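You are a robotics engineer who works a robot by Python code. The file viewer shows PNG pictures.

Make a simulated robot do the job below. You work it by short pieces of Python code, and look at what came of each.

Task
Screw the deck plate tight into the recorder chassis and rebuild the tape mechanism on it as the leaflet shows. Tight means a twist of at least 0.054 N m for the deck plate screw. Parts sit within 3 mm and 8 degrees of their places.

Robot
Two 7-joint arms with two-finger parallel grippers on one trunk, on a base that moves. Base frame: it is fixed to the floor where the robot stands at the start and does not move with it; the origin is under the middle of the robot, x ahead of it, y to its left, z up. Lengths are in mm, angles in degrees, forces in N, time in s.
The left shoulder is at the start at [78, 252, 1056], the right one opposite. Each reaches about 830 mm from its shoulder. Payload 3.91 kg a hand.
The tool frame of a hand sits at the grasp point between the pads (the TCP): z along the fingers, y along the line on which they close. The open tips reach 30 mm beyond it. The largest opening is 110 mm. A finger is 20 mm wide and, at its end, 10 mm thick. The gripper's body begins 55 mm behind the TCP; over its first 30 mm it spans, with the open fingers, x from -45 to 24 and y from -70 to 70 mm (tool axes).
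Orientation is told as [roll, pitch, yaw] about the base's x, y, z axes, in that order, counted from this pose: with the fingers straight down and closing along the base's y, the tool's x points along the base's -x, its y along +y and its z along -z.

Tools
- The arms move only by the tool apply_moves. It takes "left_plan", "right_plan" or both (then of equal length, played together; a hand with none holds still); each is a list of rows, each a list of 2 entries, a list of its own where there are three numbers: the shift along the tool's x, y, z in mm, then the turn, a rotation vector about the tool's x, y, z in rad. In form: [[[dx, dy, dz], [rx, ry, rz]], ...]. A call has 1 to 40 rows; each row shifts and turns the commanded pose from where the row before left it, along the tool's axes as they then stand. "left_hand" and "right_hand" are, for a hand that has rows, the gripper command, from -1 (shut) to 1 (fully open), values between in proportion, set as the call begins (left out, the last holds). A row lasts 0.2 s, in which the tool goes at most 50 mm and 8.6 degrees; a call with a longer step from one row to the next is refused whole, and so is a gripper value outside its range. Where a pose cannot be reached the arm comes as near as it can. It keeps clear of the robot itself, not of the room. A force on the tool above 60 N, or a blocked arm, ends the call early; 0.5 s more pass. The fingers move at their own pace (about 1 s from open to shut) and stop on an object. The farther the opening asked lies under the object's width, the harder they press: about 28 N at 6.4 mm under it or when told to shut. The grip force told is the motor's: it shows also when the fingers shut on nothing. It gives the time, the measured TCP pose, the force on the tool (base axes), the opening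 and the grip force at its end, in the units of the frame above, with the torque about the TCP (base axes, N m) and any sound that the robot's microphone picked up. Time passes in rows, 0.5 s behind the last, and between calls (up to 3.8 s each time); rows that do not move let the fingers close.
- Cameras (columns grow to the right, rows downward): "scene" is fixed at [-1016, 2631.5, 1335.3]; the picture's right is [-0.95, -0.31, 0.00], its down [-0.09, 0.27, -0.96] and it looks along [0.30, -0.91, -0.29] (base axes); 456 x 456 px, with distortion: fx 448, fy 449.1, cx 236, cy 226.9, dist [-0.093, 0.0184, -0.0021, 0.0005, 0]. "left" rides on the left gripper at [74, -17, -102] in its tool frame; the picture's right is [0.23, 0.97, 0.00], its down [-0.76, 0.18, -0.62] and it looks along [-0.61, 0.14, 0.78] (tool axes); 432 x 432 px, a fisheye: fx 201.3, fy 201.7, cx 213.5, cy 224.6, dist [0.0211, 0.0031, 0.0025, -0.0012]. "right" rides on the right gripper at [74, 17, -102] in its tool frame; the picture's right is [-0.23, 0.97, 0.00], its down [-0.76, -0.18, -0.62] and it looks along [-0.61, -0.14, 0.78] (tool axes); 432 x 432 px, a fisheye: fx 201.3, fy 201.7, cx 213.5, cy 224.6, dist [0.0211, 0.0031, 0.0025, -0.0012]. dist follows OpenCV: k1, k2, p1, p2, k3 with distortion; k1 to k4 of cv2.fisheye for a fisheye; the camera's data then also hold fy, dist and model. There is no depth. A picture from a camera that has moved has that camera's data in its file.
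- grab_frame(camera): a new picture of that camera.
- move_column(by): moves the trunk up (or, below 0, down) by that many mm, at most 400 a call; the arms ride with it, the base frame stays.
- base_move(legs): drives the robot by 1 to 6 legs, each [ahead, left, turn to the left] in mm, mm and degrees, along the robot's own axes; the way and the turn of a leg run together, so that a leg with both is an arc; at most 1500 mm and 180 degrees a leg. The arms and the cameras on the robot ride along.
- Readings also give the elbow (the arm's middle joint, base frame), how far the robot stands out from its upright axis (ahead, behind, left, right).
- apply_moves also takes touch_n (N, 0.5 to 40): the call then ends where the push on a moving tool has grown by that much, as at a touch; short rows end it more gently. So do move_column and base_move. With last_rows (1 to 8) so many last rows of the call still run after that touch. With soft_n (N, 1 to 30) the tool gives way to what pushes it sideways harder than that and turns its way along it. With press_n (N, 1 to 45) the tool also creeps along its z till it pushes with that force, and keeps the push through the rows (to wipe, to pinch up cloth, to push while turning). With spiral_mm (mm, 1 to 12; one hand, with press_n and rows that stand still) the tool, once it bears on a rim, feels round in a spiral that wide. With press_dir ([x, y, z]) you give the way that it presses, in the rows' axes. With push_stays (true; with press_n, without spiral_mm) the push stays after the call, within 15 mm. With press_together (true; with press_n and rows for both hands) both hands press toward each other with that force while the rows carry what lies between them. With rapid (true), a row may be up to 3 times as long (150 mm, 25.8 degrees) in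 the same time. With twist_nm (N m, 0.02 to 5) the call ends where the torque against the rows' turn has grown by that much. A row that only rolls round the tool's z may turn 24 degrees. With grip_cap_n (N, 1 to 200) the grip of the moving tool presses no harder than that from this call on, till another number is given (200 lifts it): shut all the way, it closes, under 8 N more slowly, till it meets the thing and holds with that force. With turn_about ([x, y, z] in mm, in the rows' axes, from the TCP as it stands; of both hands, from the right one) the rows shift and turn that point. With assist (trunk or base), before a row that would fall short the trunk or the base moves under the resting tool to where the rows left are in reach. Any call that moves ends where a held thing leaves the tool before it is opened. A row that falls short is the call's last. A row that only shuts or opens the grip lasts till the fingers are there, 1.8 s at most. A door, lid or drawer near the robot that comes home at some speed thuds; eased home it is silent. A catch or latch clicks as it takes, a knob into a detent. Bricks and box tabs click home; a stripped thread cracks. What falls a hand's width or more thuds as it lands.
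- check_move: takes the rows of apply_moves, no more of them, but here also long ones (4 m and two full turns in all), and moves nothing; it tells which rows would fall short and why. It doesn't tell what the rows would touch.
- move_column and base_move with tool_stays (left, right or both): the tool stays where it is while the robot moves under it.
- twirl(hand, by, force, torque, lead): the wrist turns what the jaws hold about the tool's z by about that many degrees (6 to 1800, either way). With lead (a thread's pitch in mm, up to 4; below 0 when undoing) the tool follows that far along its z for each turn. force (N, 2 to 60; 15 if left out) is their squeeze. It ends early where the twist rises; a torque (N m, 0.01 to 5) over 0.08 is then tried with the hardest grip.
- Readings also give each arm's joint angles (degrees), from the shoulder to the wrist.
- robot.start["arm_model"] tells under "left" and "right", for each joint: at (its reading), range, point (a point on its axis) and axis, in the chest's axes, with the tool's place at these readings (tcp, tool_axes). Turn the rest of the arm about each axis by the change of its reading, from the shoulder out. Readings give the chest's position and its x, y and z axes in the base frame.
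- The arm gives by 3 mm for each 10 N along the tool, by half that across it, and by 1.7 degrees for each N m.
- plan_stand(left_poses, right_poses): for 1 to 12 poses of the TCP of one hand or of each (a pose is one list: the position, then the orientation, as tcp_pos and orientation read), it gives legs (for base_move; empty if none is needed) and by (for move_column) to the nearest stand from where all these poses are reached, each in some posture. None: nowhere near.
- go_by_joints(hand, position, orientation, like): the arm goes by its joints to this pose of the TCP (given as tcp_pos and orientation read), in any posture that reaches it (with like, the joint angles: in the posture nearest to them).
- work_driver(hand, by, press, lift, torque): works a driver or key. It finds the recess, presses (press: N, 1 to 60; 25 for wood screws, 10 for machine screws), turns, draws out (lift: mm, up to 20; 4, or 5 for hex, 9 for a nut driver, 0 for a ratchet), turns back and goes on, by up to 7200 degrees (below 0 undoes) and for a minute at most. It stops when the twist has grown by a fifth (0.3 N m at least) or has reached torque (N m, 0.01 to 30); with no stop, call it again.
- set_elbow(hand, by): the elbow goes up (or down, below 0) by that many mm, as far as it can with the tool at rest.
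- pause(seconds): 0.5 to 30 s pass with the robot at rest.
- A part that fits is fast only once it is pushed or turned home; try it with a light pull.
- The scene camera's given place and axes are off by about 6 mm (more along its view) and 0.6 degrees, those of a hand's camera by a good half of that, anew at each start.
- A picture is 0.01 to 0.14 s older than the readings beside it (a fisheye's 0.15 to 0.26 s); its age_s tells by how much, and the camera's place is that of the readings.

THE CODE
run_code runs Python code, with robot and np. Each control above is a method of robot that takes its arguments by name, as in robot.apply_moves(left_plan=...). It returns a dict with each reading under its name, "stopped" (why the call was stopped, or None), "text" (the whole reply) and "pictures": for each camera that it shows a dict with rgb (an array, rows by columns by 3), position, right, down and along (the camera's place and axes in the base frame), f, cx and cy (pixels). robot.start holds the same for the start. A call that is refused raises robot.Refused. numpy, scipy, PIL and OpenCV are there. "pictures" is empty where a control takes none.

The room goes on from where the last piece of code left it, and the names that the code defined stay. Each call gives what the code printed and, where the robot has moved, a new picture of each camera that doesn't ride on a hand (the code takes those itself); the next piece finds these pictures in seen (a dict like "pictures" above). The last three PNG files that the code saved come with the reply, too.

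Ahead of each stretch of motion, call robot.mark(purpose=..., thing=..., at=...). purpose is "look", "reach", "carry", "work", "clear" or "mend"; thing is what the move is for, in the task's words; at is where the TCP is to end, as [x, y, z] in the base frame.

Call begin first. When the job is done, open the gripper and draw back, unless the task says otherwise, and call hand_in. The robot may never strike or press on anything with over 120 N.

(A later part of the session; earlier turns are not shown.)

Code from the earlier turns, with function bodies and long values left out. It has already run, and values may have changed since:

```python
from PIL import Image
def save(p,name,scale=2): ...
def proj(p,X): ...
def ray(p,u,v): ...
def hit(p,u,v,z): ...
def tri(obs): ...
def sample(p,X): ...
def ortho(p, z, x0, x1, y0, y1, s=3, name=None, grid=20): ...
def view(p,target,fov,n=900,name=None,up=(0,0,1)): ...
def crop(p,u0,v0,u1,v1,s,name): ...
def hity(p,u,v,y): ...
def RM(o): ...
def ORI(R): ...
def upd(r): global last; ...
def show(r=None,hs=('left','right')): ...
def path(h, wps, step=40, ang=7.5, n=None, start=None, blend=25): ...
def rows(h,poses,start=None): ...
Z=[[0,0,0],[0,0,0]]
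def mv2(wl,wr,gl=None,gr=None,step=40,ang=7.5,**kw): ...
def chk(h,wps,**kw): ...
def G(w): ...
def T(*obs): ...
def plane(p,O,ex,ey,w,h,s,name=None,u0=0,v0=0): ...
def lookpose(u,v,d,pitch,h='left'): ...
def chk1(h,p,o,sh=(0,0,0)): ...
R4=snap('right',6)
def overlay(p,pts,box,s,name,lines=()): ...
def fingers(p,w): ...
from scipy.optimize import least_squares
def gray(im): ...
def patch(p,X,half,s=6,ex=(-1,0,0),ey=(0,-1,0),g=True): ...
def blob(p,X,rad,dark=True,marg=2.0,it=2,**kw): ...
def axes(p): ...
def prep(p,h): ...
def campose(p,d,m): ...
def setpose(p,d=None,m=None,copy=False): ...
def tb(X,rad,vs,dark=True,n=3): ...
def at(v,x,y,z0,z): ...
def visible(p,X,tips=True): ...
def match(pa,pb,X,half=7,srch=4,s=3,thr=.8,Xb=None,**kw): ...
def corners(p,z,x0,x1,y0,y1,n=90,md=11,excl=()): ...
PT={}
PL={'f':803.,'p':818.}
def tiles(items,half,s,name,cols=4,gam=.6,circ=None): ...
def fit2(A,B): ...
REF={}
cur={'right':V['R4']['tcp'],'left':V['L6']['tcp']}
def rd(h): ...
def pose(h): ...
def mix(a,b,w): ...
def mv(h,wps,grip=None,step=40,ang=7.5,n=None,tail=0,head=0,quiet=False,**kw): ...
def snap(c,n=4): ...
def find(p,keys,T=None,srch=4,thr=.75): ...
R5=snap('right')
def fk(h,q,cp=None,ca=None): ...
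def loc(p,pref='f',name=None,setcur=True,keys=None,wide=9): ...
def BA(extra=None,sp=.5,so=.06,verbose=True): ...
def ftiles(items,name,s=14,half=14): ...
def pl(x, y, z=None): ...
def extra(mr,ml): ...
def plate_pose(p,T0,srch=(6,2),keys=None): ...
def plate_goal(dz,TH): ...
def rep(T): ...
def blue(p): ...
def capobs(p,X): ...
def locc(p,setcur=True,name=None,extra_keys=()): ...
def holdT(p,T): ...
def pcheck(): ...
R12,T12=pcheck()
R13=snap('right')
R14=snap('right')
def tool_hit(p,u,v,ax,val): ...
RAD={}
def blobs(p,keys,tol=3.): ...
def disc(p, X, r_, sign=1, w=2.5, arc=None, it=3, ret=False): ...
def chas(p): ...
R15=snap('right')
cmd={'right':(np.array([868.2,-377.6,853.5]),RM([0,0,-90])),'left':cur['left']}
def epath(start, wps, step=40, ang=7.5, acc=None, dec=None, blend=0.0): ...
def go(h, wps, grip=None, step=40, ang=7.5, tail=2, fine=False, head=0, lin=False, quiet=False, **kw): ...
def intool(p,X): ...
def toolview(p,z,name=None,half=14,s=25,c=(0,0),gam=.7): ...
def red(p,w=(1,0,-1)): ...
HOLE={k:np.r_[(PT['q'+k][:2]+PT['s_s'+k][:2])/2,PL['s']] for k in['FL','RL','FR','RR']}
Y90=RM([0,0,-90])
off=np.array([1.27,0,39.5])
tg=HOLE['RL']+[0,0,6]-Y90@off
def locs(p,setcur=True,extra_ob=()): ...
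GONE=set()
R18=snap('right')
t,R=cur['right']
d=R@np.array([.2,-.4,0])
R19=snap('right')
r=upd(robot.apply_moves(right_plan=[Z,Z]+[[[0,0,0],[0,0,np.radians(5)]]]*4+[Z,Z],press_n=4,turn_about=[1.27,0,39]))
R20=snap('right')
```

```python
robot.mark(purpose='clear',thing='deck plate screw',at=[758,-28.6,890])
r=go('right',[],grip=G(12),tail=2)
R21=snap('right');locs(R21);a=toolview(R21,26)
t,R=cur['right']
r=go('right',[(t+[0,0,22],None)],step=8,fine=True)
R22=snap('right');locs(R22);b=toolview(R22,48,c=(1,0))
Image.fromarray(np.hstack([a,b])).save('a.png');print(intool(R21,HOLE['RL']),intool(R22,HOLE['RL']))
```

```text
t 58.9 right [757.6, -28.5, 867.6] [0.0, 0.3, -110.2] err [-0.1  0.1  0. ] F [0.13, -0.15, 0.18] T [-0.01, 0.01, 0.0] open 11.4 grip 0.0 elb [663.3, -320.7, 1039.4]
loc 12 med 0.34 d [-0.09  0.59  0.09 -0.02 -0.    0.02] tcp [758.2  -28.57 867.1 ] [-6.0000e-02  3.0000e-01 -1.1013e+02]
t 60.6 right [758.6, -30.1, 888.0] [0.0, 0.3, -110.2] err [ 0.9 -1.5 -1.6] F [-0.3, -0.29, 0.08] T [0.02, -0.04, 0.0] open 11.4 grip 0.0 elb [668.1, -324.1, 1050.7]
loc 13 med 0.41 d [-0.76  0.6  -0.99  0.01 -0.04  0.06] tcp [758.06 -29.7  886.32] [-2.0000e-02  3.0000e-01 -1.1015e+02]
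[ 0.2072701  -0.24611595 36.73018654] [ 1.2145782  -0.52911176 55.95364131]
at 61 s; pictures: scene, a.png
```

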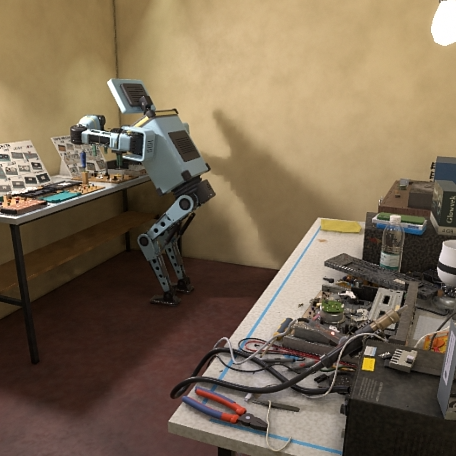

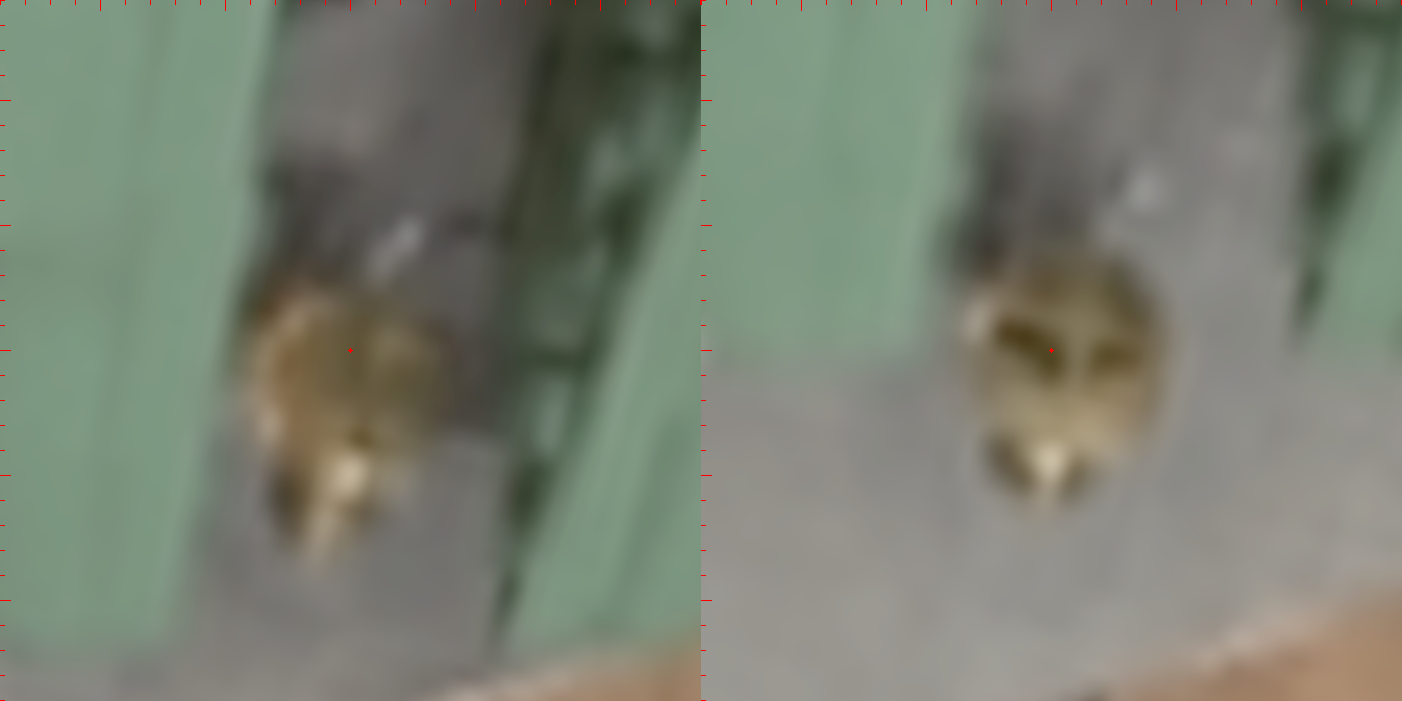

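```python
GONE|={'s_sRL'}
def chas(p):
    ob=find(p,[k for k in REF if k.startswith('fb')],srch=3,thr=.8)
    for k in PT:
        if k[0]=='c' and k[1].isdigit() and np.linalg.norm(PT[k][:2]-p['position'][:2])<1.0*(p['position'][2]-PT[k][2]):
            m=capobs(p,PT[k])
            if m is not None:ob.append((k,m))
    return ob
def screw_seen(p,X):
    d=disc(red(p,(1,.3,-1)),[X[0],X[1],812.2],4.1,sign=-1,w=1.5,ret=True)
    k=disc(red(p,(1,0,0)),[X[0],X[1],807.5],12,ret=True)
    print('head',d[0].round(2),round(d[1],1),round(d[2],2),'tool',intool(p,d[0]).round(2),'disc',k and (k[0].round(2),round(k[1],1),round(k[2],2)))
    return d[0]
def to_screw(i,pre):
    X=PT['k%d'%i]
    robot.mark(purpose='reach',thing='deck plate screw',at=[X[0],X[1],838.5])
    go('right',pre+[([X[0]-3,X[1]+4,890],Y90),([X[0],X[1],849],Y90)],grip=G(16))
    p=snap('right');cur['right']=p['tcp'];H=screw_seen(p,X)
    go('right',[([H[0],H[1],842],Y90),([H[0],H[1],838.6],None)],step=4,fine=True)
    p=snap('right');cur['right']=p['tcp'];H=screw_seen(p,X);toolview(p,26,'a.png');return p,H
t,R=cur['right']
p,H=to_screw(1,[(t+[0,0,35],None),([775,-80,947],Y90),([850,-360,947],None)])
```

```text
t 64.9 right [869.3, -424.5, 847.4] [-0.3, -0.2, -90.2] err [ 2.4 -0.3 -1.6] F [0.04, -0.04, -0.27] T [-0.01, -0.03, 0.02] open 15.8 grip 0.1 elb [560.2, -427.6, 1040.0]
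head [ 867.75 -423.84  812.2 ] 8.2 1.0 tool [ 0.7  -0.64 35.31] disc (array([ 867.84, -424.  ,  807.5 ]), np.float64(23.5), np.float64(0.65))
t 66.2 right [866.1, -423.0, 839.1] [0.0, 0.0, -89.8] err [-0.4  0.6 -0.8] F [-0.24, -0.26, 0.03] T [-0.01, -0.02, -0.03] open 15.8 grip 0.0 elb [557.4, -431.2, 1038.1]
head [ 867.07 -423.21  812.2 ] 8.4 0.87 tool [ 0.09 -0.05 26.04] disc (array([ 866.8 , -423.29,  807.5 ]), np.float64(23.5), np.float64(0.53))
at 66 s; pictures: scene, a.png
```

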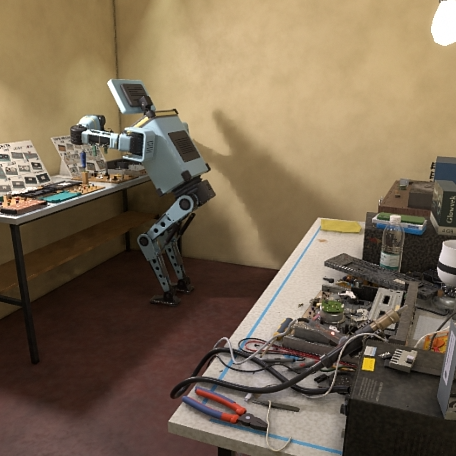

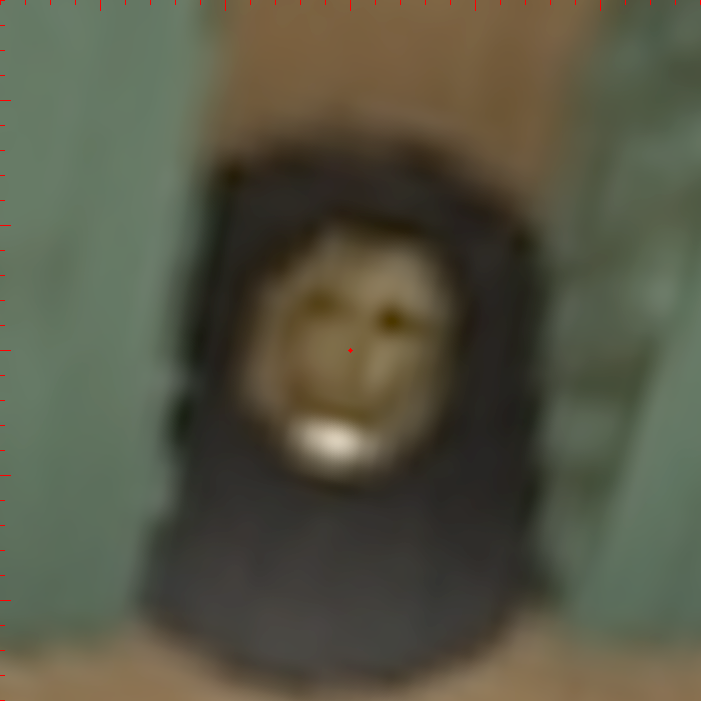

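```python
def carry_screw(p,H,k,Rk,via):
    o=intool(p,H);off=np.array([o[0],0,o[2]+13.4])
    go('right',[],grip=-1,tail=3)
    tg=HOLE[k]+[0,0,6]-Rk@off
    robot.mark(purpose='carry',thing='deck plate screw',at=list(tg-[0,0,9]))
    t,R=cur['right']
    go('right',[(t+[0,0,10],None)],step=6,fine=True,tail=0,lin=True,quiet=True)
    go('right',[(t+[0,0,40],None)]+via+[(tg+[0,0,35],Rk),(tg,None)])
    q=snap('right');locs(q);print('hole in tool',intool(q,HOLE[k]).round(2),'off',off.round(2))
    ob=dict(q.get('ob',[]))
    if 's_s'+k in ob: print('seen hole',intool(q,hit(q,*ob['s_s'+k],PL['s'])).round(2))
    toolview(q,40,'a.png');save(q,'b.png');return q,off
Y60=RM([0,0,-60])
q,off=carry_screw(p,H,'FL',Y60,[([850,-410,915],None),([790,-345,935],None),([680,-120,930],Y60)])
```

```text
t 67.4 right [866.1, -423.0, 839.0] [0.0, 0.0, -89.8] err [-0.3  0.5 -0.7] F [-0.2, -0.01, 0.41] T [0.01, -0.01, -0.04] open 6.9 grip 22.2 elb [557.4, -431.2, 1038.1]
t 72.4 right [628.4, -25.4, 874.3] [-0.1, -0.1, -59.7] err [-0.1  0.2 -1.5] F [0.29, 0.14, 0.01] T [-0.04, -0.01, -0.03] open 6.9 grip 22.3 elb [660.6, -332.6, 1043.8]
loc 10 med 0.18 d [ 0.65 -0.22 -0.53 -0.   -0.01 -0.04] tcp [629.32 -25.68 873.44] [-1.500e-01 -5.000e-02 -5.972e+01]
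hole in tool [ 0.65 -0.58 43.07] off [ 0.09  0.   39.44]
seen hole [ 0.7  -0.45 43.07]
at 72 s; pictures: scene, a.png, b.png
```

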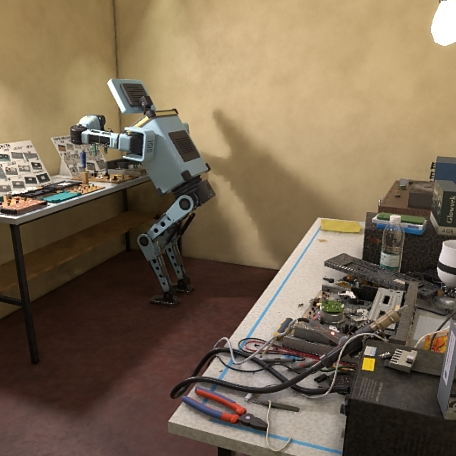

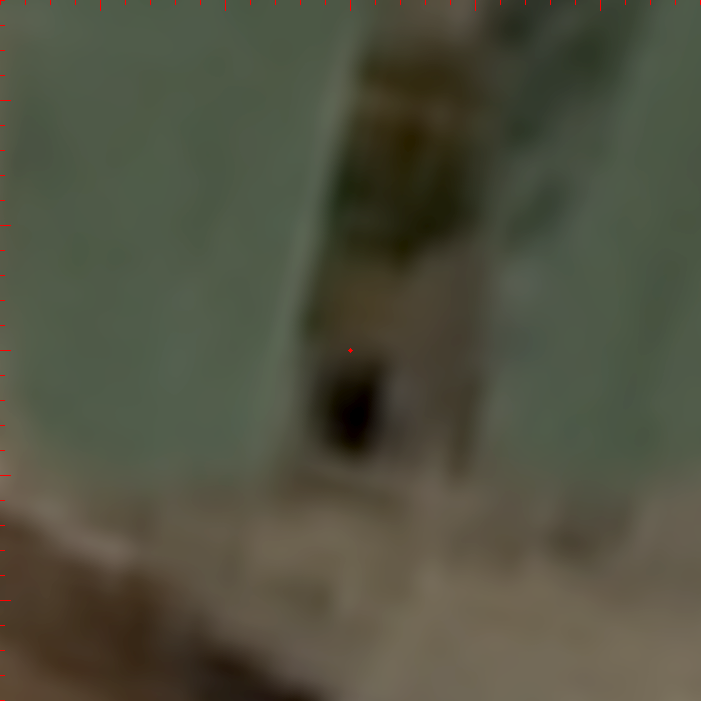

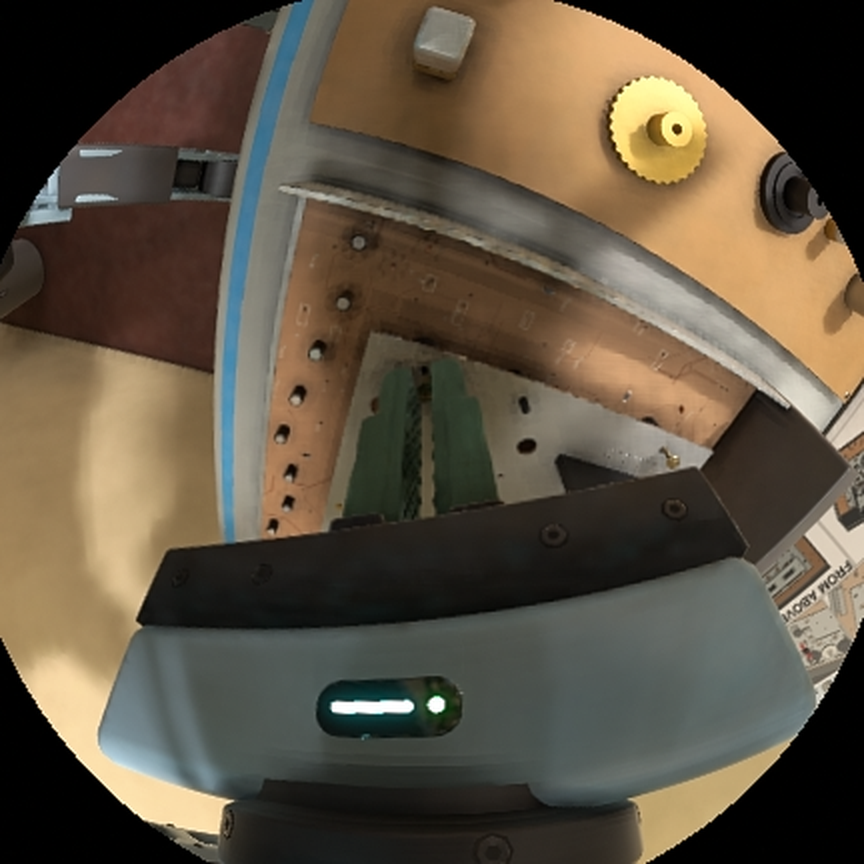

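```python
def set_screw(q,off,k,hole=None,turn=20):
    hz=intool(q,HOLE[k]) if hole is None else np.array(hole)
    t,R=cur['right'];d=R@np.array([hz[0]-off[0],hz[1]+.15,0]);gap=hz[2]-off[2]
    go('right',[(t+d+[0,0,-min(2,gap-2)],None),(t+d+[0,0,-gap-8],None)],step=1.5,fine=True,lin=True,tail=0,touch_n=2)
    upd(robot.pause(seconds=.5));q2=snap('right');locs(q2);h2=intool(q2,HOLE[k]);print('hole in tool',h2.round(2),'depth',round(off[2]-h2[2],1));a=toolview(q2,36)
    Image.fromarray(a).save('a.png')
    return q2,off[2]-h2[2]
def start_release(k,off,turn=20):
    robot.mark(purpose='work',thing='deck plate screw',at=list(cur['right'][0]))
    r=upd(robot.apply_moves(right_plan=[Z]+[[[0,0,0],[0,0,np.radians(turn/4)]]]*4+[Z],press_n=4,turn_about=[float(off[0]),0,39]));show(r,('right',))
    cmd['right']=cur['right']=rd('right');t,R=cur['right']
    robot.mark(purpose='clear',thing='deck plate screw',at=list(t+[0,0,22]))
    go('right',[],grip=G(12),tail=2)
    go('right',[(t+[0,0,20],None)],step=8,fine=True)
    GONE.add('s_s'+k);q=snap('right');locs(q);h=intool(q,HOLE[k]+[0,0,8]);print(h);toolview(q,h[2],'b.png',c=h[:2]);return q
q2,dep=set_screw(q,off,'FL')
if dep>2: q3=start_release('FL',off)
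```

```text
t 74.7 right [626.6, -23.8, 864.1] [-0.1, -0.1, -59.7] err [-1.2  1.5  0.1] F [-1.0, -0.3, 0.2] T [0.01, 0.0, -0.04] open 6.9 grip 22.4 elb [662.0, -328.0, 1037.9]
loc 11 med 0.25 d [ 0.42 -0.96 -0.72 -0.01  0.02 -0.01] tcp [628.59 -25.6  863.04] [-1.600e-01 -4.000e-02 -5.971e+01]
hole in tool [ 0.2   0.   32.67] depth 6.8
t 76.6 stopped: None
  right [627.9, -25.2, 863.2] [-0.2, -0.1, -80.1] F [1.1, 0.8, 2.7] T [-0.02, -0.01, -0.03] open 6.9 grip 22.2
t 77.1 right [627.6, -25.3, 863.1] [-0.2, 0.0, -80.1] err [-0.3 -0.1 -0.1] F [-0.1, -0.12, 2.96] T [0.02, 0.0, 0.01] open 11.5 grip 0.1 elb [658.6, -333.3, 1031.9]
t 78.6 right [627.7, -24.8, 879.6] [-0.2, -0.1, -80.0] err [-0.3  0.4 -3.6] F [-0.2, -0.2, 0.19] T [0.06, 0.0, -0.01] open 11.6 grip 0.1 elb [658.9, -332.1, 1043.1]
loc 5 med 0.14 d [ 0.35  0.16 -0.15  0.01 -0.   -0.01] tcp [627.74 -25.49 879.14] [-1.500e-01 -5.000e-02 -8.002e+01]
[-0.09049082  0.77426343 40.76295202]
at 79 s; pictures: scene, a.png, b.png
```

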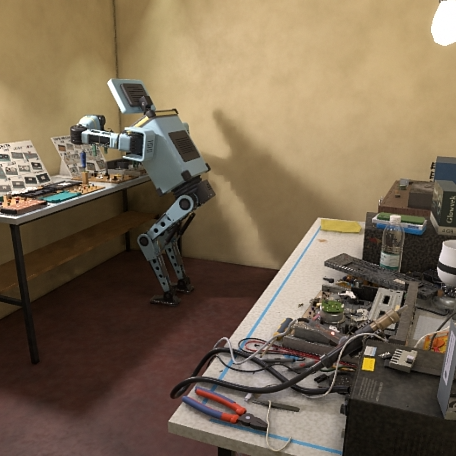

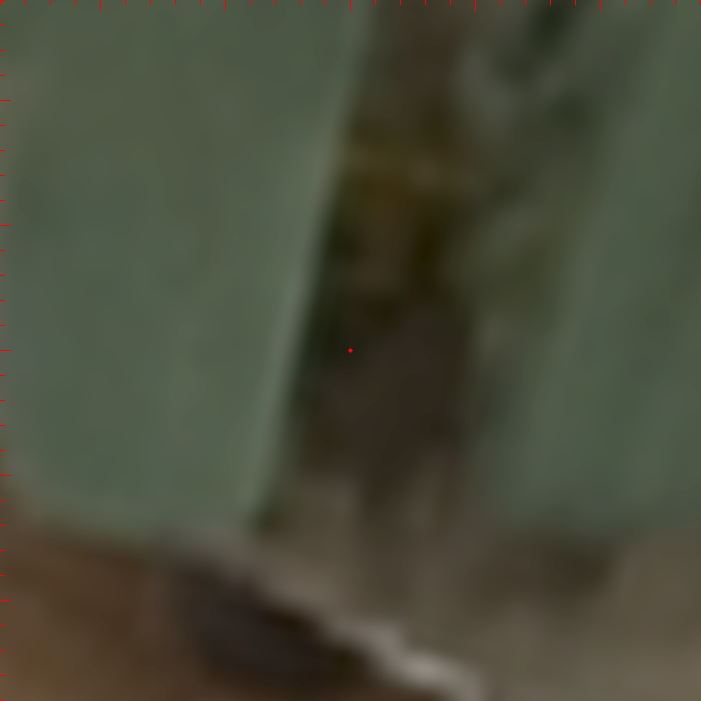

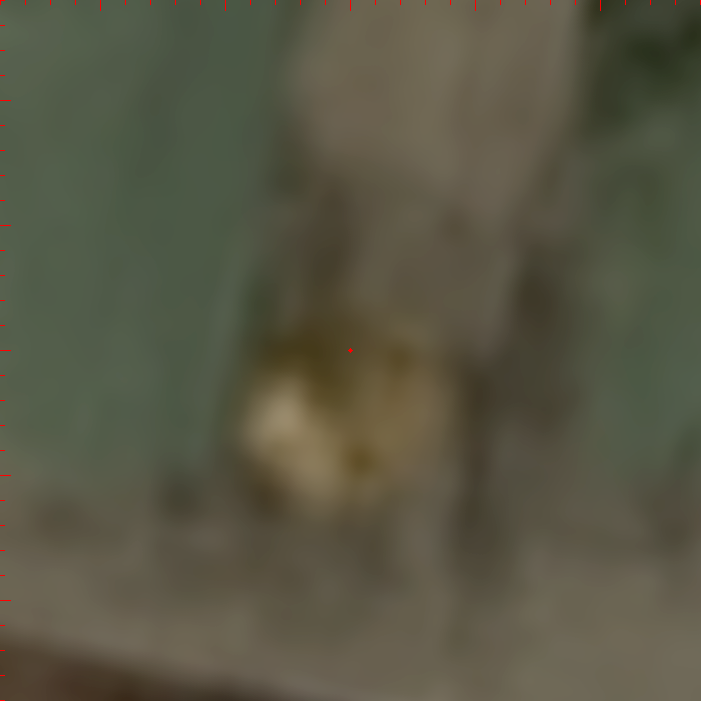

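```python
q3=snap('right',12);locs(q3)
def enh(im,lo=1,hi=99):
    a=im.astype(np.float32);l,h_=np.percentile(a,[lo,hi]);return (255*np.clip((a-l)/(h_-l),0,1)**.8).astype(np.uint8)
a=enh(view(q3,HOLE['FL']+[0,0,3],11,650,up=q3['tcp'][1]@[-1,0,0])['rgb']);b=enh(view(q2,HOLE['FL']+[0,0,3],11,650,up=q2['tcp'][1]@[-1,0,0])['rgb'])
c=enh(view(q,HOLE['FL']+[0,0,8],11,650,up=q['tcp'][1]@[-1,0,0])['rgb']);d=enh(view(q,HOLE['RL']+[0,0,5],11,650)['rgb'])
Image.fromarray(np.vstack([np.hstack([a,b]),np.hstack([c,d])])).save('a.png')
L8=snap('left',12);view(L8,HOLE['FL'],25,800,'b.png');
```

```text
loc 6 med 0.08 d [ 0.42 -0.03 -0.43  0.    0.   -0.03] tcp [627.81 -25.68 878.85] [-1.600e-01 -6.000e-02 -8.005e+01]
at 79 s; pictures: a.png, b.png
```

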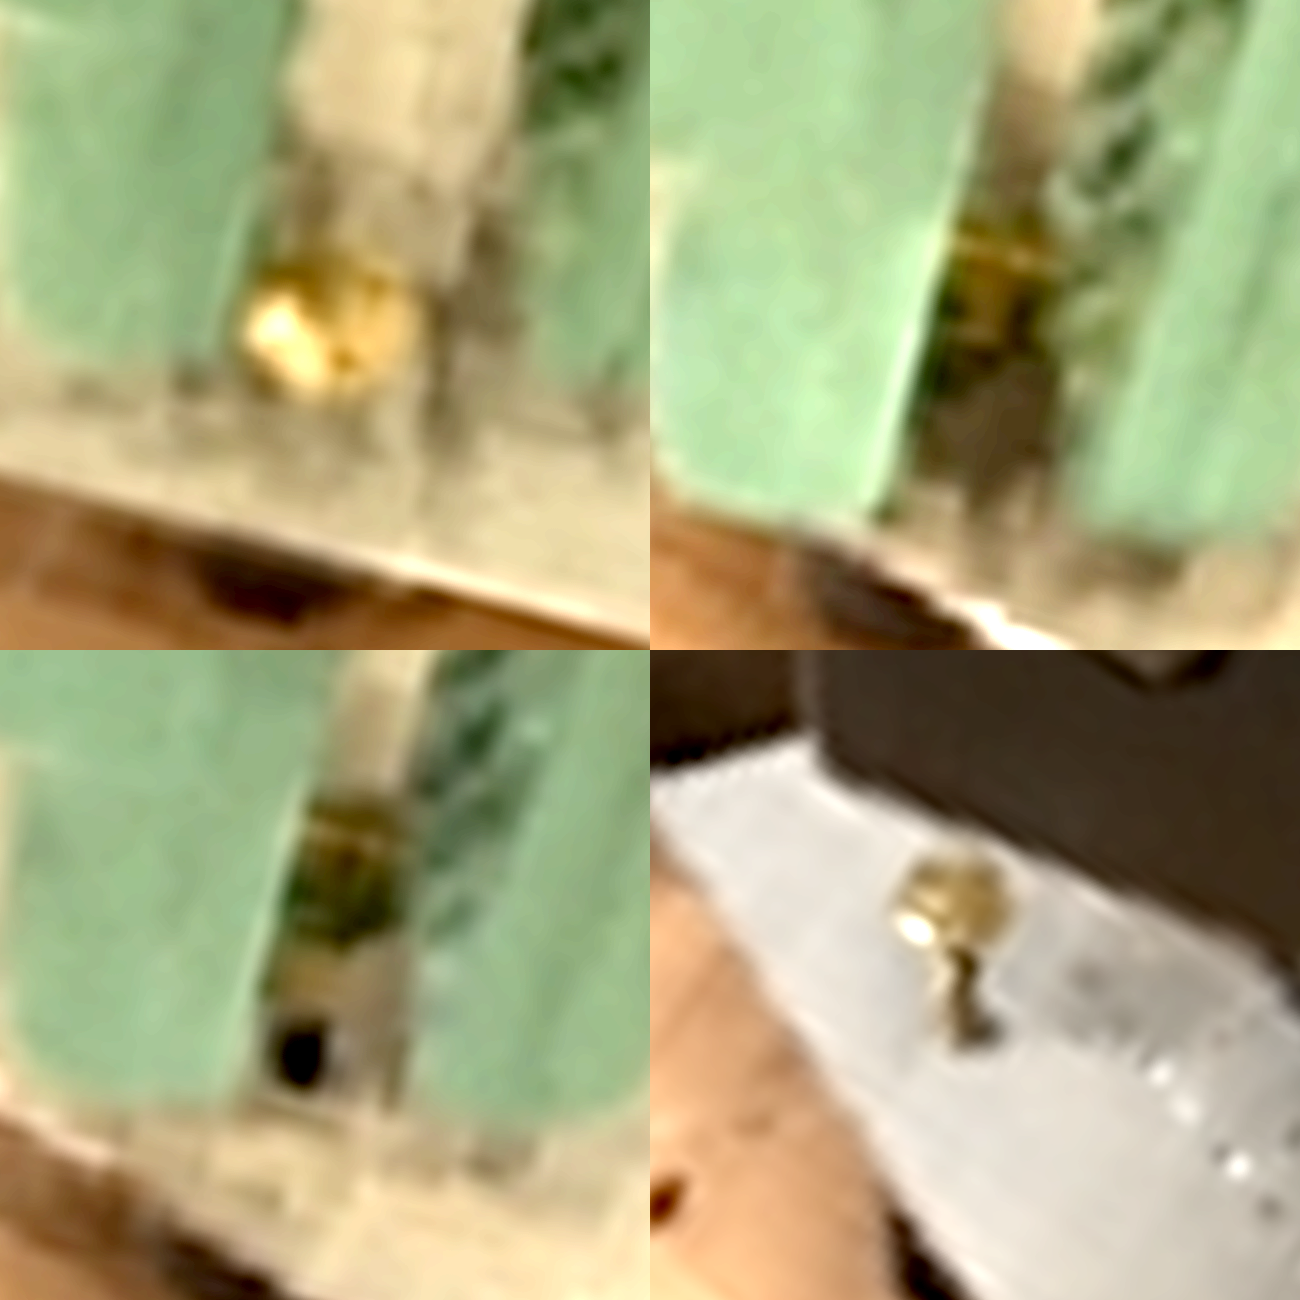

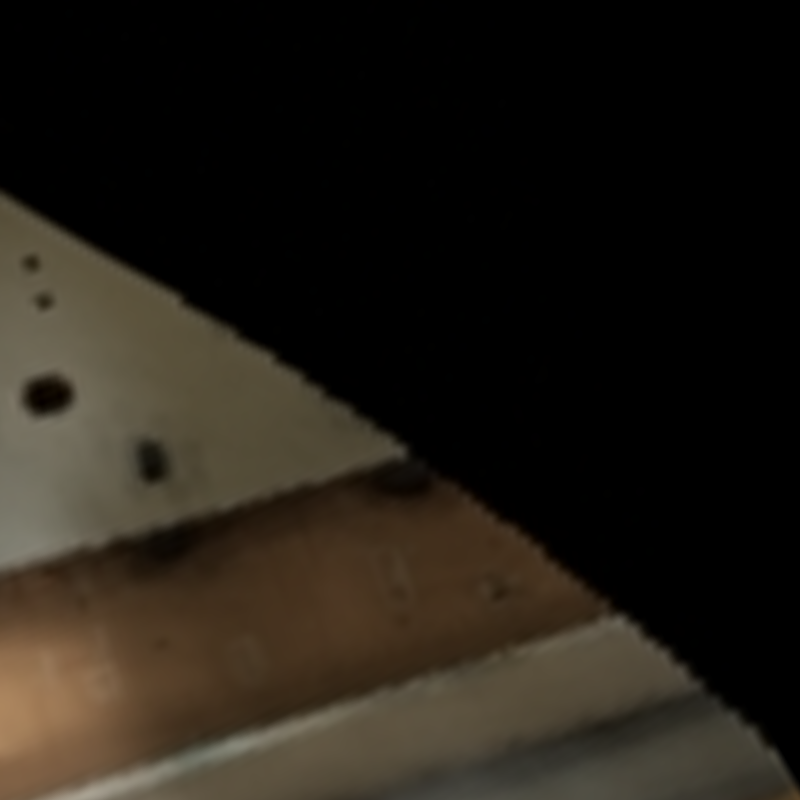

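```python
def pick(v,u,w): return (v,u,w)
vd=view(q,HOLE['RL']+[0,0,5],11,650)
ob=[(vd,953-650,902-650)]
for p in(R21,R22):
    d=disc(red(p,(1,.3,-1)),HOLE['RL']+[0,0,8.5],4.1,sign=-1,w=1.5,ret=True);print(d);ob.append((p,*proj(p,d[0])[0]))
X,e=tri(ob);print(X-HOLE['RL'],e)
Xp=np.array([669.3,-401.3,820.4])
a=[enh(view(p,Xp+[0,0,6],9,450,up=(0,0,1))['rgb']) for p in(R4,R5)]
Xs=T12[1]@Xp+T12[0];print(Xs)
a+=[enh(view(R13,Xs+[0,0,6],9,450)['rgb'])]
Image.fromarray(np.hstack(a)).save('a.png')
tiles([(R13,Xs),(R13,Xs+[0,0,12]),('R4',Xp),('R4',Xp+[0,0,12])],10,17,'b.png',gam=.9)
```

```text
(array([758.30324848, -28.09811307, 838.87050249]), np.float64(8.00797595815757), np.float64(0.8166666666666667))
(array([758.03325955, -27.86729459, 838.87050249]), np.float64(8.625627449930642), np.float64(0.6))
[ 0.79439926  1.14496097 10.84450618] [0.01, 0.18, 0.18]
[721.49833933 -66.63927989 830.1021922 ]
at 79 s; pictures: a.png, b.png
```

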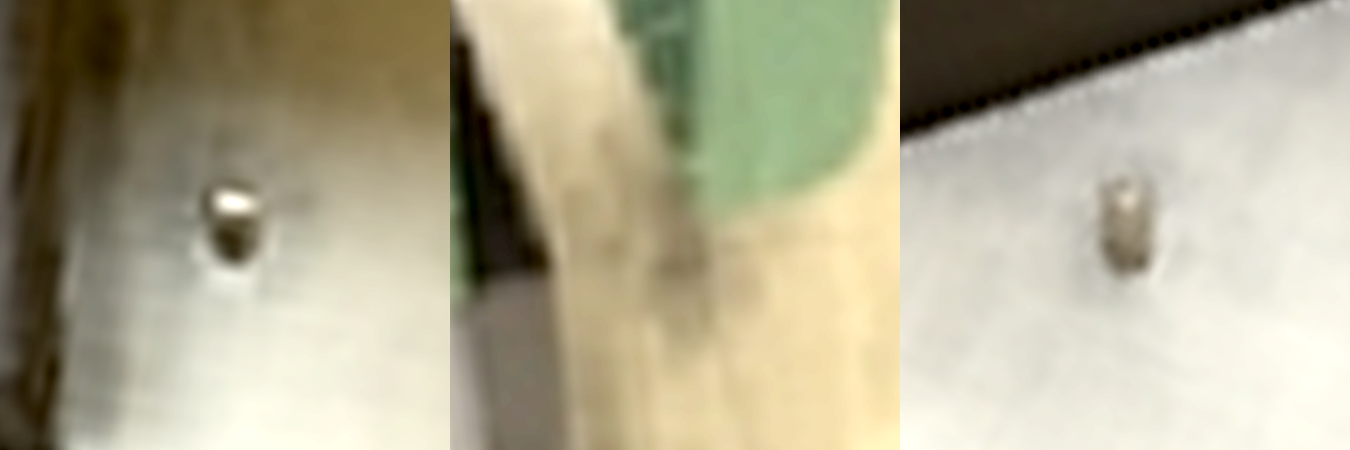

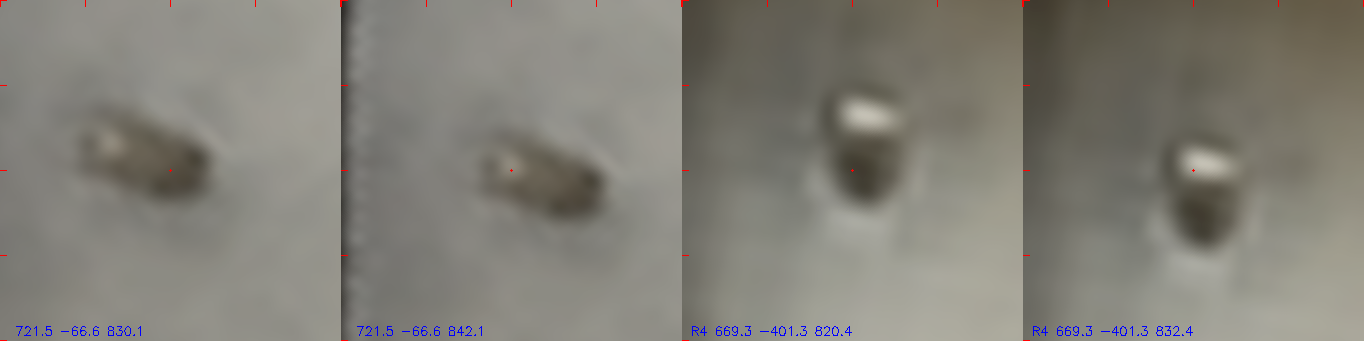

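```python
ims=[enh(view(p,HOLE['RL']+[0,0,5],9,450)['rgb']) for p in(q,q2,q3)]
Image.fromarray(np.hstack(ims)).save('a.png')
for p in(q,q2,q3): print([(k,(hit(p,*m,PT[k][2])-PT[k])[:2].round(2).tolist()) for k,m in p['ob']])
save(q3,'b.png')
```

```text
[('s_sFL', [0.13, -0.23]), ('s_b2', [-0.35, 0.11]), ('fb5', [0.18, 0.1]), ('fb8', [0.07, -0.03]), ('fb10', [-0.04, 0.16]), ('fb12', [-0.03, 0.65]), ('fb14', [-0.24, -0.61]), ('fb23', [0.15, -0.15]), ('c2', [-0.14, 0.05]), ('c3', [-0.05, -0.03])]
[('s_sFL', [-0.77, -0.54]), ('s_b2', [-0.02, 0.19]), ('fb5', [0.25, 0.16]), ('fb7', [0.23, -0.29]), ('fb8', [0.19, 0.12]), ('fb11', [-0.22, 0.13]), ('fb12', [0.19, 0.66]), ('fb14', [-0.22, -1.26]), ('fb23', [-0.13, -0.12]), ('c2', [0.02, -0.05]), ('c3', [0.1, 0.21])]
[('s_b2', [0.05, 0.08]), ('s_e1', [0.02, -0.05]), ('s_e2', [-0.04, -0.04]), ('fb8', [0.04, 0.03]), ('fb11', [-0.2, -0.31]), ('fb12', [0.15, 0.27])]
at 79 s; pictures: a.png, b.png
```

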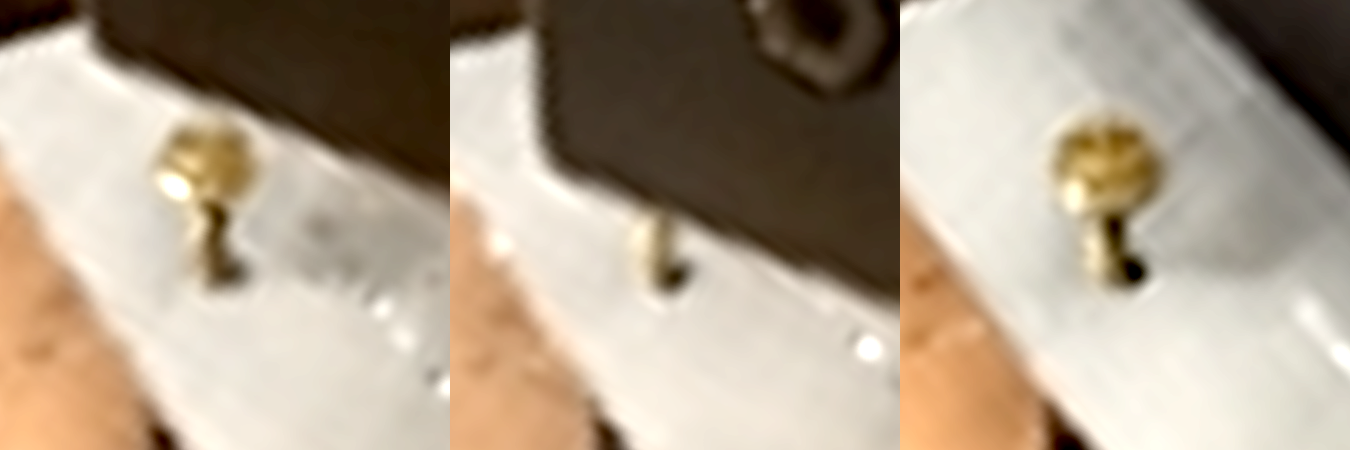

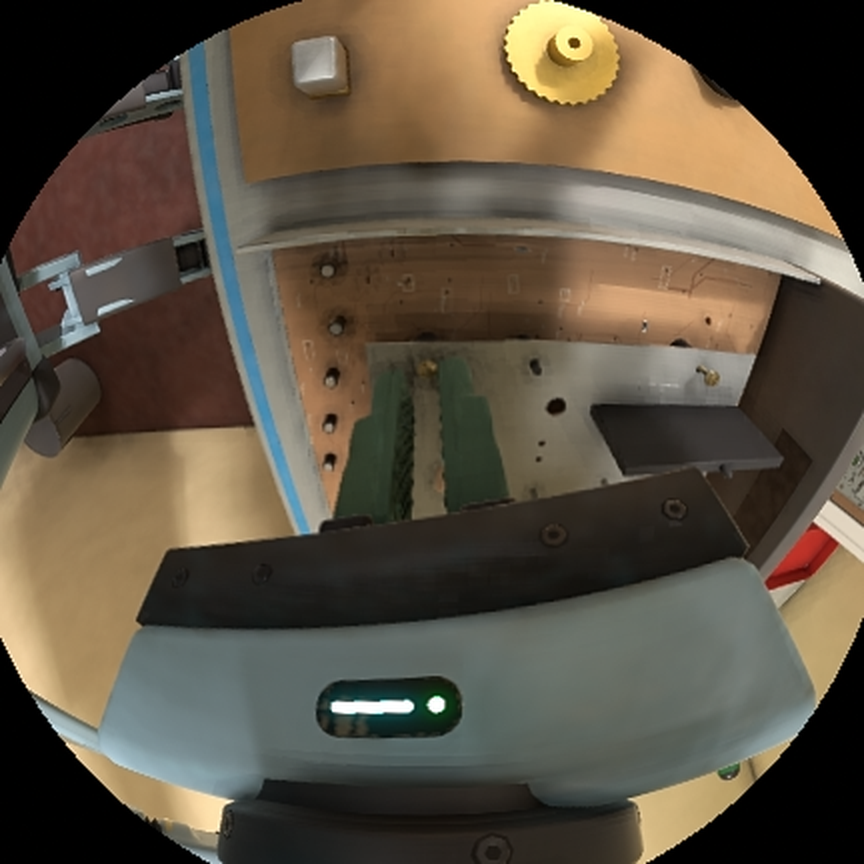

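```python
H1=HOLE['RL']+[.8,1.15,10.84]
robot.mark(purpose='mend',thing='deck plate screw',at=[H1[0],H1[1],867.3])
r=go('right',[([640,-26,888],None),([750,-27,888],Y90),([H1[0],H1[1],879],Y90)],grip=G(16),step=30)
p=snap('right');locs(p)
d=disc(red(p,(1,.3,-1)),H1,4.1,sign=-1,w=1.5,ret=True);print(d,intool(p,d[0]))
a=enh(view(p,HOLE['FL']+[0,0,3],9,650)['rgb']);b=enh(view(p,HOLE['RL']+[0,0,5],12,650)['rgb']);Image.fromarray(np.hstack([a,b])).save('a.png')
ob=[]
for v in(q3,p):
    d2=disc(red(v,(1,.3,-1)),HOLE['FL']+[0,0,3.5],4.1,sign=-1,w=1.5,ret=True);print(d2);ob.append((v,*proj(v,d2[0])[0]))
X,e=tri(ob);print(X-HOLE['FL'],e)
```

```text
t 80.9 right [759.1, -27.7, 876.4] [0.1, 0.2, -89.7] err [ 0.2 -0.8 -2.6] F [-0.35, 0.09, 0.31] T [0.03, 0.0, 0.0] open 15.6 grip 0.1 elb [665.3, -324.3, 1040.8]
loc 10 med 0.26 d [ 0.48  0.59 -0.6  -0.02 -0.05  0.01] tcp [759.94 -27.89 876.21] [  0.19   0.21 -89.68]
(array([759.3877123 , -26.1202232 , 841.21050249]), np.float64(7.304513854505764), np.float64(0.7)) [ 1.64574052 -0.65559712 35.0074073 ]
(array([628.26035472, -26.14834535, 833.87050249]), np.float64(8.506470899679268), np.float64(0.75))
(array([629.42027452, -25.48167903, 833.87050249]), np.float64(6.244245516347551), np.float64(0.7))
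[-0.17572071 -0.8256768   2.49205891] [0.31, 0.31]
at 81 s; pictures: scene, a.png
```

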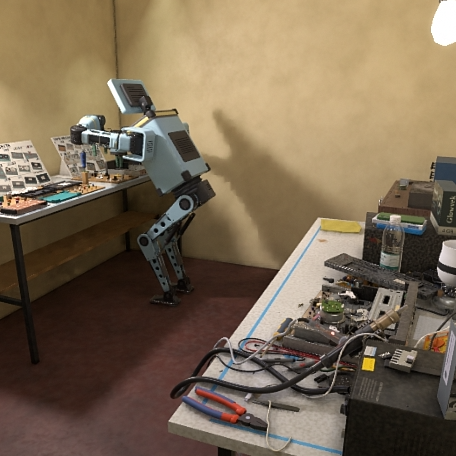

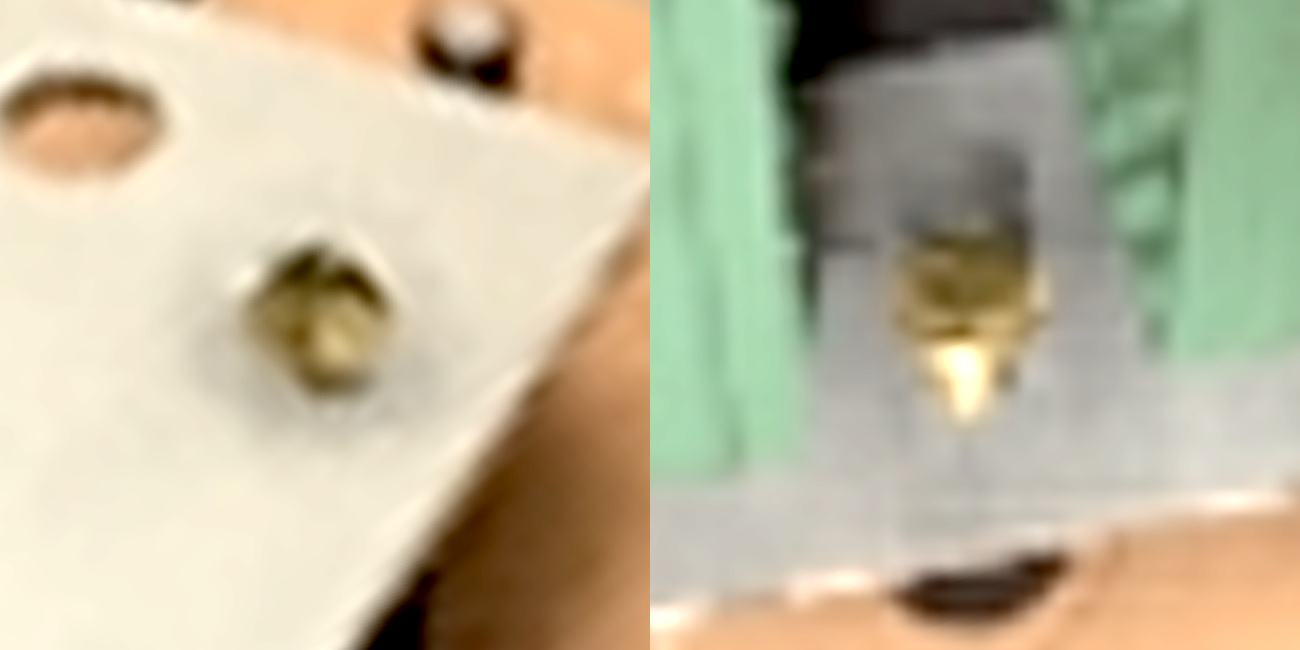

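```python
r=go('right',[([759.2,-26.6,871],None),([759.2,-26.6,867.4],None)],step=4,fine=True)
r=go('right',[],grip=-1,tail=3)
p=snap('right');locs(p);a=toolview(p,36);print(intool(p,PT['qRL']))
t,R=cur['right'];tg=np.r_[PT['qRL'][:2],t[2]]
r=go('right',[(tg+[0,0,.3],None),(tg+[0,0,-5],None)],step=.8,fine=True,lin=True,tail=0,touch_n=3)
upd(robot.pause(seconds=.5))
p=snap('right');locs(p);b=toolview(p,36);print(intool(p,PT['qRL']));Image.fromarray(np.hstack([a,b])).save('a.png')
```

```text
t 82.2 right [759.5, -25.8, 869.0] [0.1, 0.2, -89.7] err [ 1.3 -0.  -0.8] F [0.3, -0.36, -0.44] T [0.02, 0.01, 0.01] open 15.6 grip 0.0 elb [667.3, -321.1, 1038.9]
t 83.4 right [759.5, -25.8, 869.0] [0.1, 0.2, -89.7] err [ 1.1 -0.  -0.7] F [0.09, 0.12, -0.26] T [0.01, -0.02, -0.02] open 6.7 grip 19.9 elb [665.6, -321.2, 1036.3]
loc 12 med 0.33 d [ 0.47  0.35 -0.72 -0.03 -0.07  0.03] tcp [759.54 -26.29 867.24] [  0.19   0.24 -89.67]
[-2.37209971 -1.42906747 38.57158758]
t 85.4 right [757.5, -27.8, 867.4] [0.1, 0.2, -89.7] err [0.4 0.2 2.7] F [1.6, 0.6, 0.3] T [-0.01, 0.01, -0.02] open 6.7 grip 20.5 elb [664.0, -323.1, 1040.3]
   ["stopped in row 7 (right hand): the force on the tool changed by as much as was asked; the commanded pose now lies on the row's line, as far along as the tool got"]
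loc 10 med 0.2 d [ 0.06  0.56 -0.18 -0.03 -0.04  0.06] tcp [757.78 -27.82 867.08] [  0.19   0.19 -89.65]
[-0.82387129  0.33828214 38.42798768]
at 86 s; pictures: scene, a.png
```

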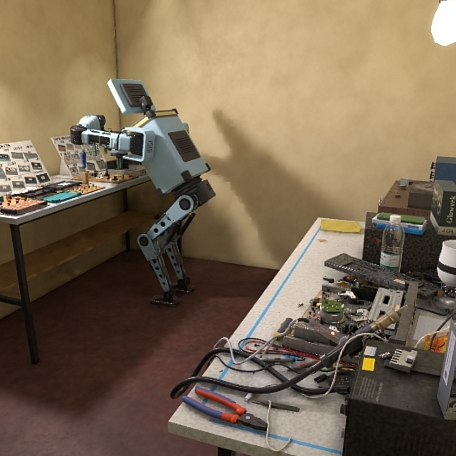

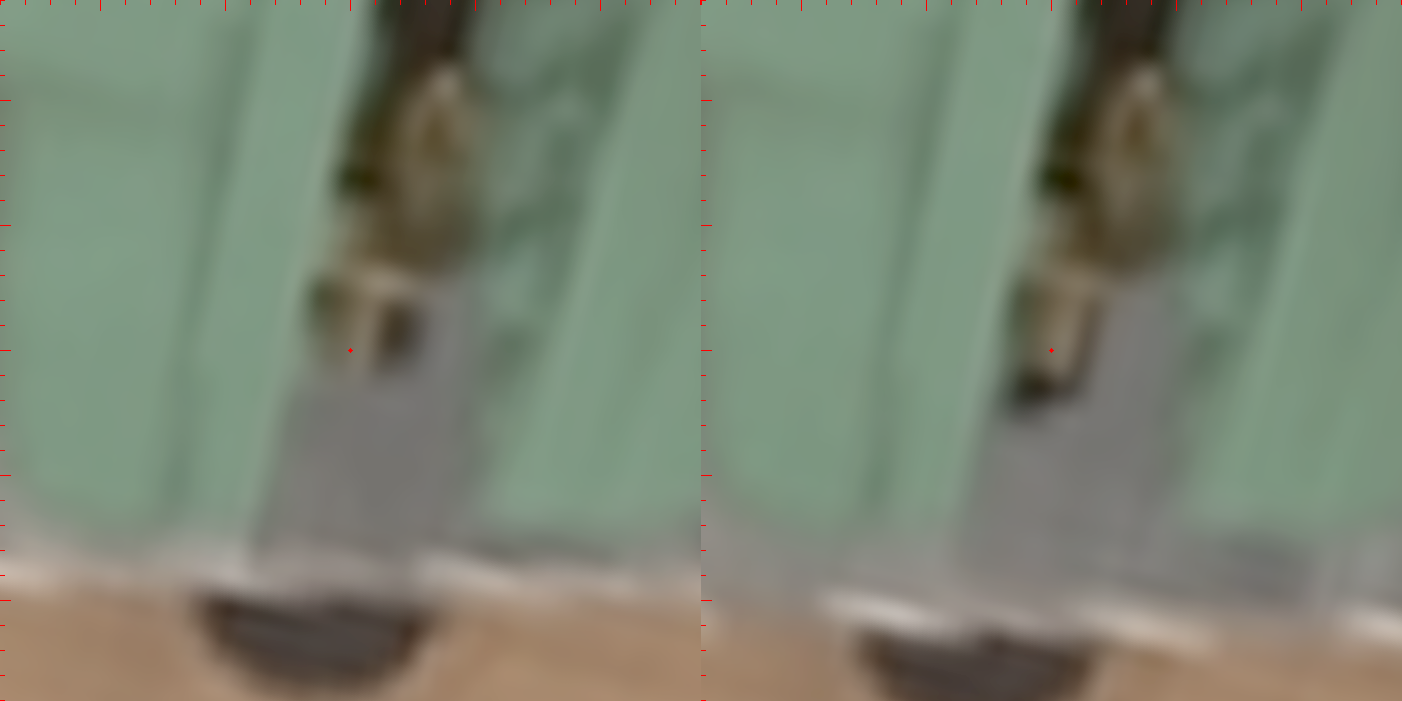

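```python
t,R=cur['right']
r=go('right',[(t+[.5,-1.1,.3],None)],step=.4,fine=True,lin=True,tail=2)
p=snap('right');locs(p);a=toolview(p,36);print(intool(p,PT['qRL']))
t,R=cur['right']
r=go('right',[(t+[0,0,-5],None)],step=.8,fine=True,lin=True,tail=0,touch_n=3)
upd(robot.pause(seconds=.5))
p=snap('right');locs(p);b=toolview(p,36);print(intool(p,PT['qRL']));Image.fromarray(np.hstack([a,b])).save('a.png')
```

```text
t 87.2 right [757.3, -27.3, 867.9] [0.1, 0.3, -89.7] err [-0.7  1.6  0.2] F [-0.53, 1.71, 0.15] T [0.04, -0.02, 0.01] open 6.7 grip 20.6 elb [664.8, -325.4, 1038.3]
loc 11 med 0.24 d [-0.21 -0.81 -0.37 -0.01 -0.03  0.08] tcp [757.86 -28.78 866.96] [  0.18   0.33 -89.59]
[ 0.04339602  0.26738098 38.30692793]
t 88.6 right [759.2, -30.0, 868.0] [0.2, 0.2, -89.7] err [ 1.3 -1.3  5.3] F [1.7, 0.6, 0.5] T [0.03, -0.06, 0.03] open 6.7 grip 20.5 elb [664.2, -323.6, 1035.7]
   ["stopped in row 5 (right hand): the force on the tool changed by as much as was asked; the commanded pose now lies on the row's line, as far along as the tool got"]
loc 13 med 0.55 d [-0.97  0.13 -0.66 -0.01 -0.03  0.03] tcp [758.24 -29.51 866.61] [  0.27   0.24 -89.64]
[ 0.85022252 -0.1619207  37.96412079]
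at 89 s; pictures: scene, a.png
```

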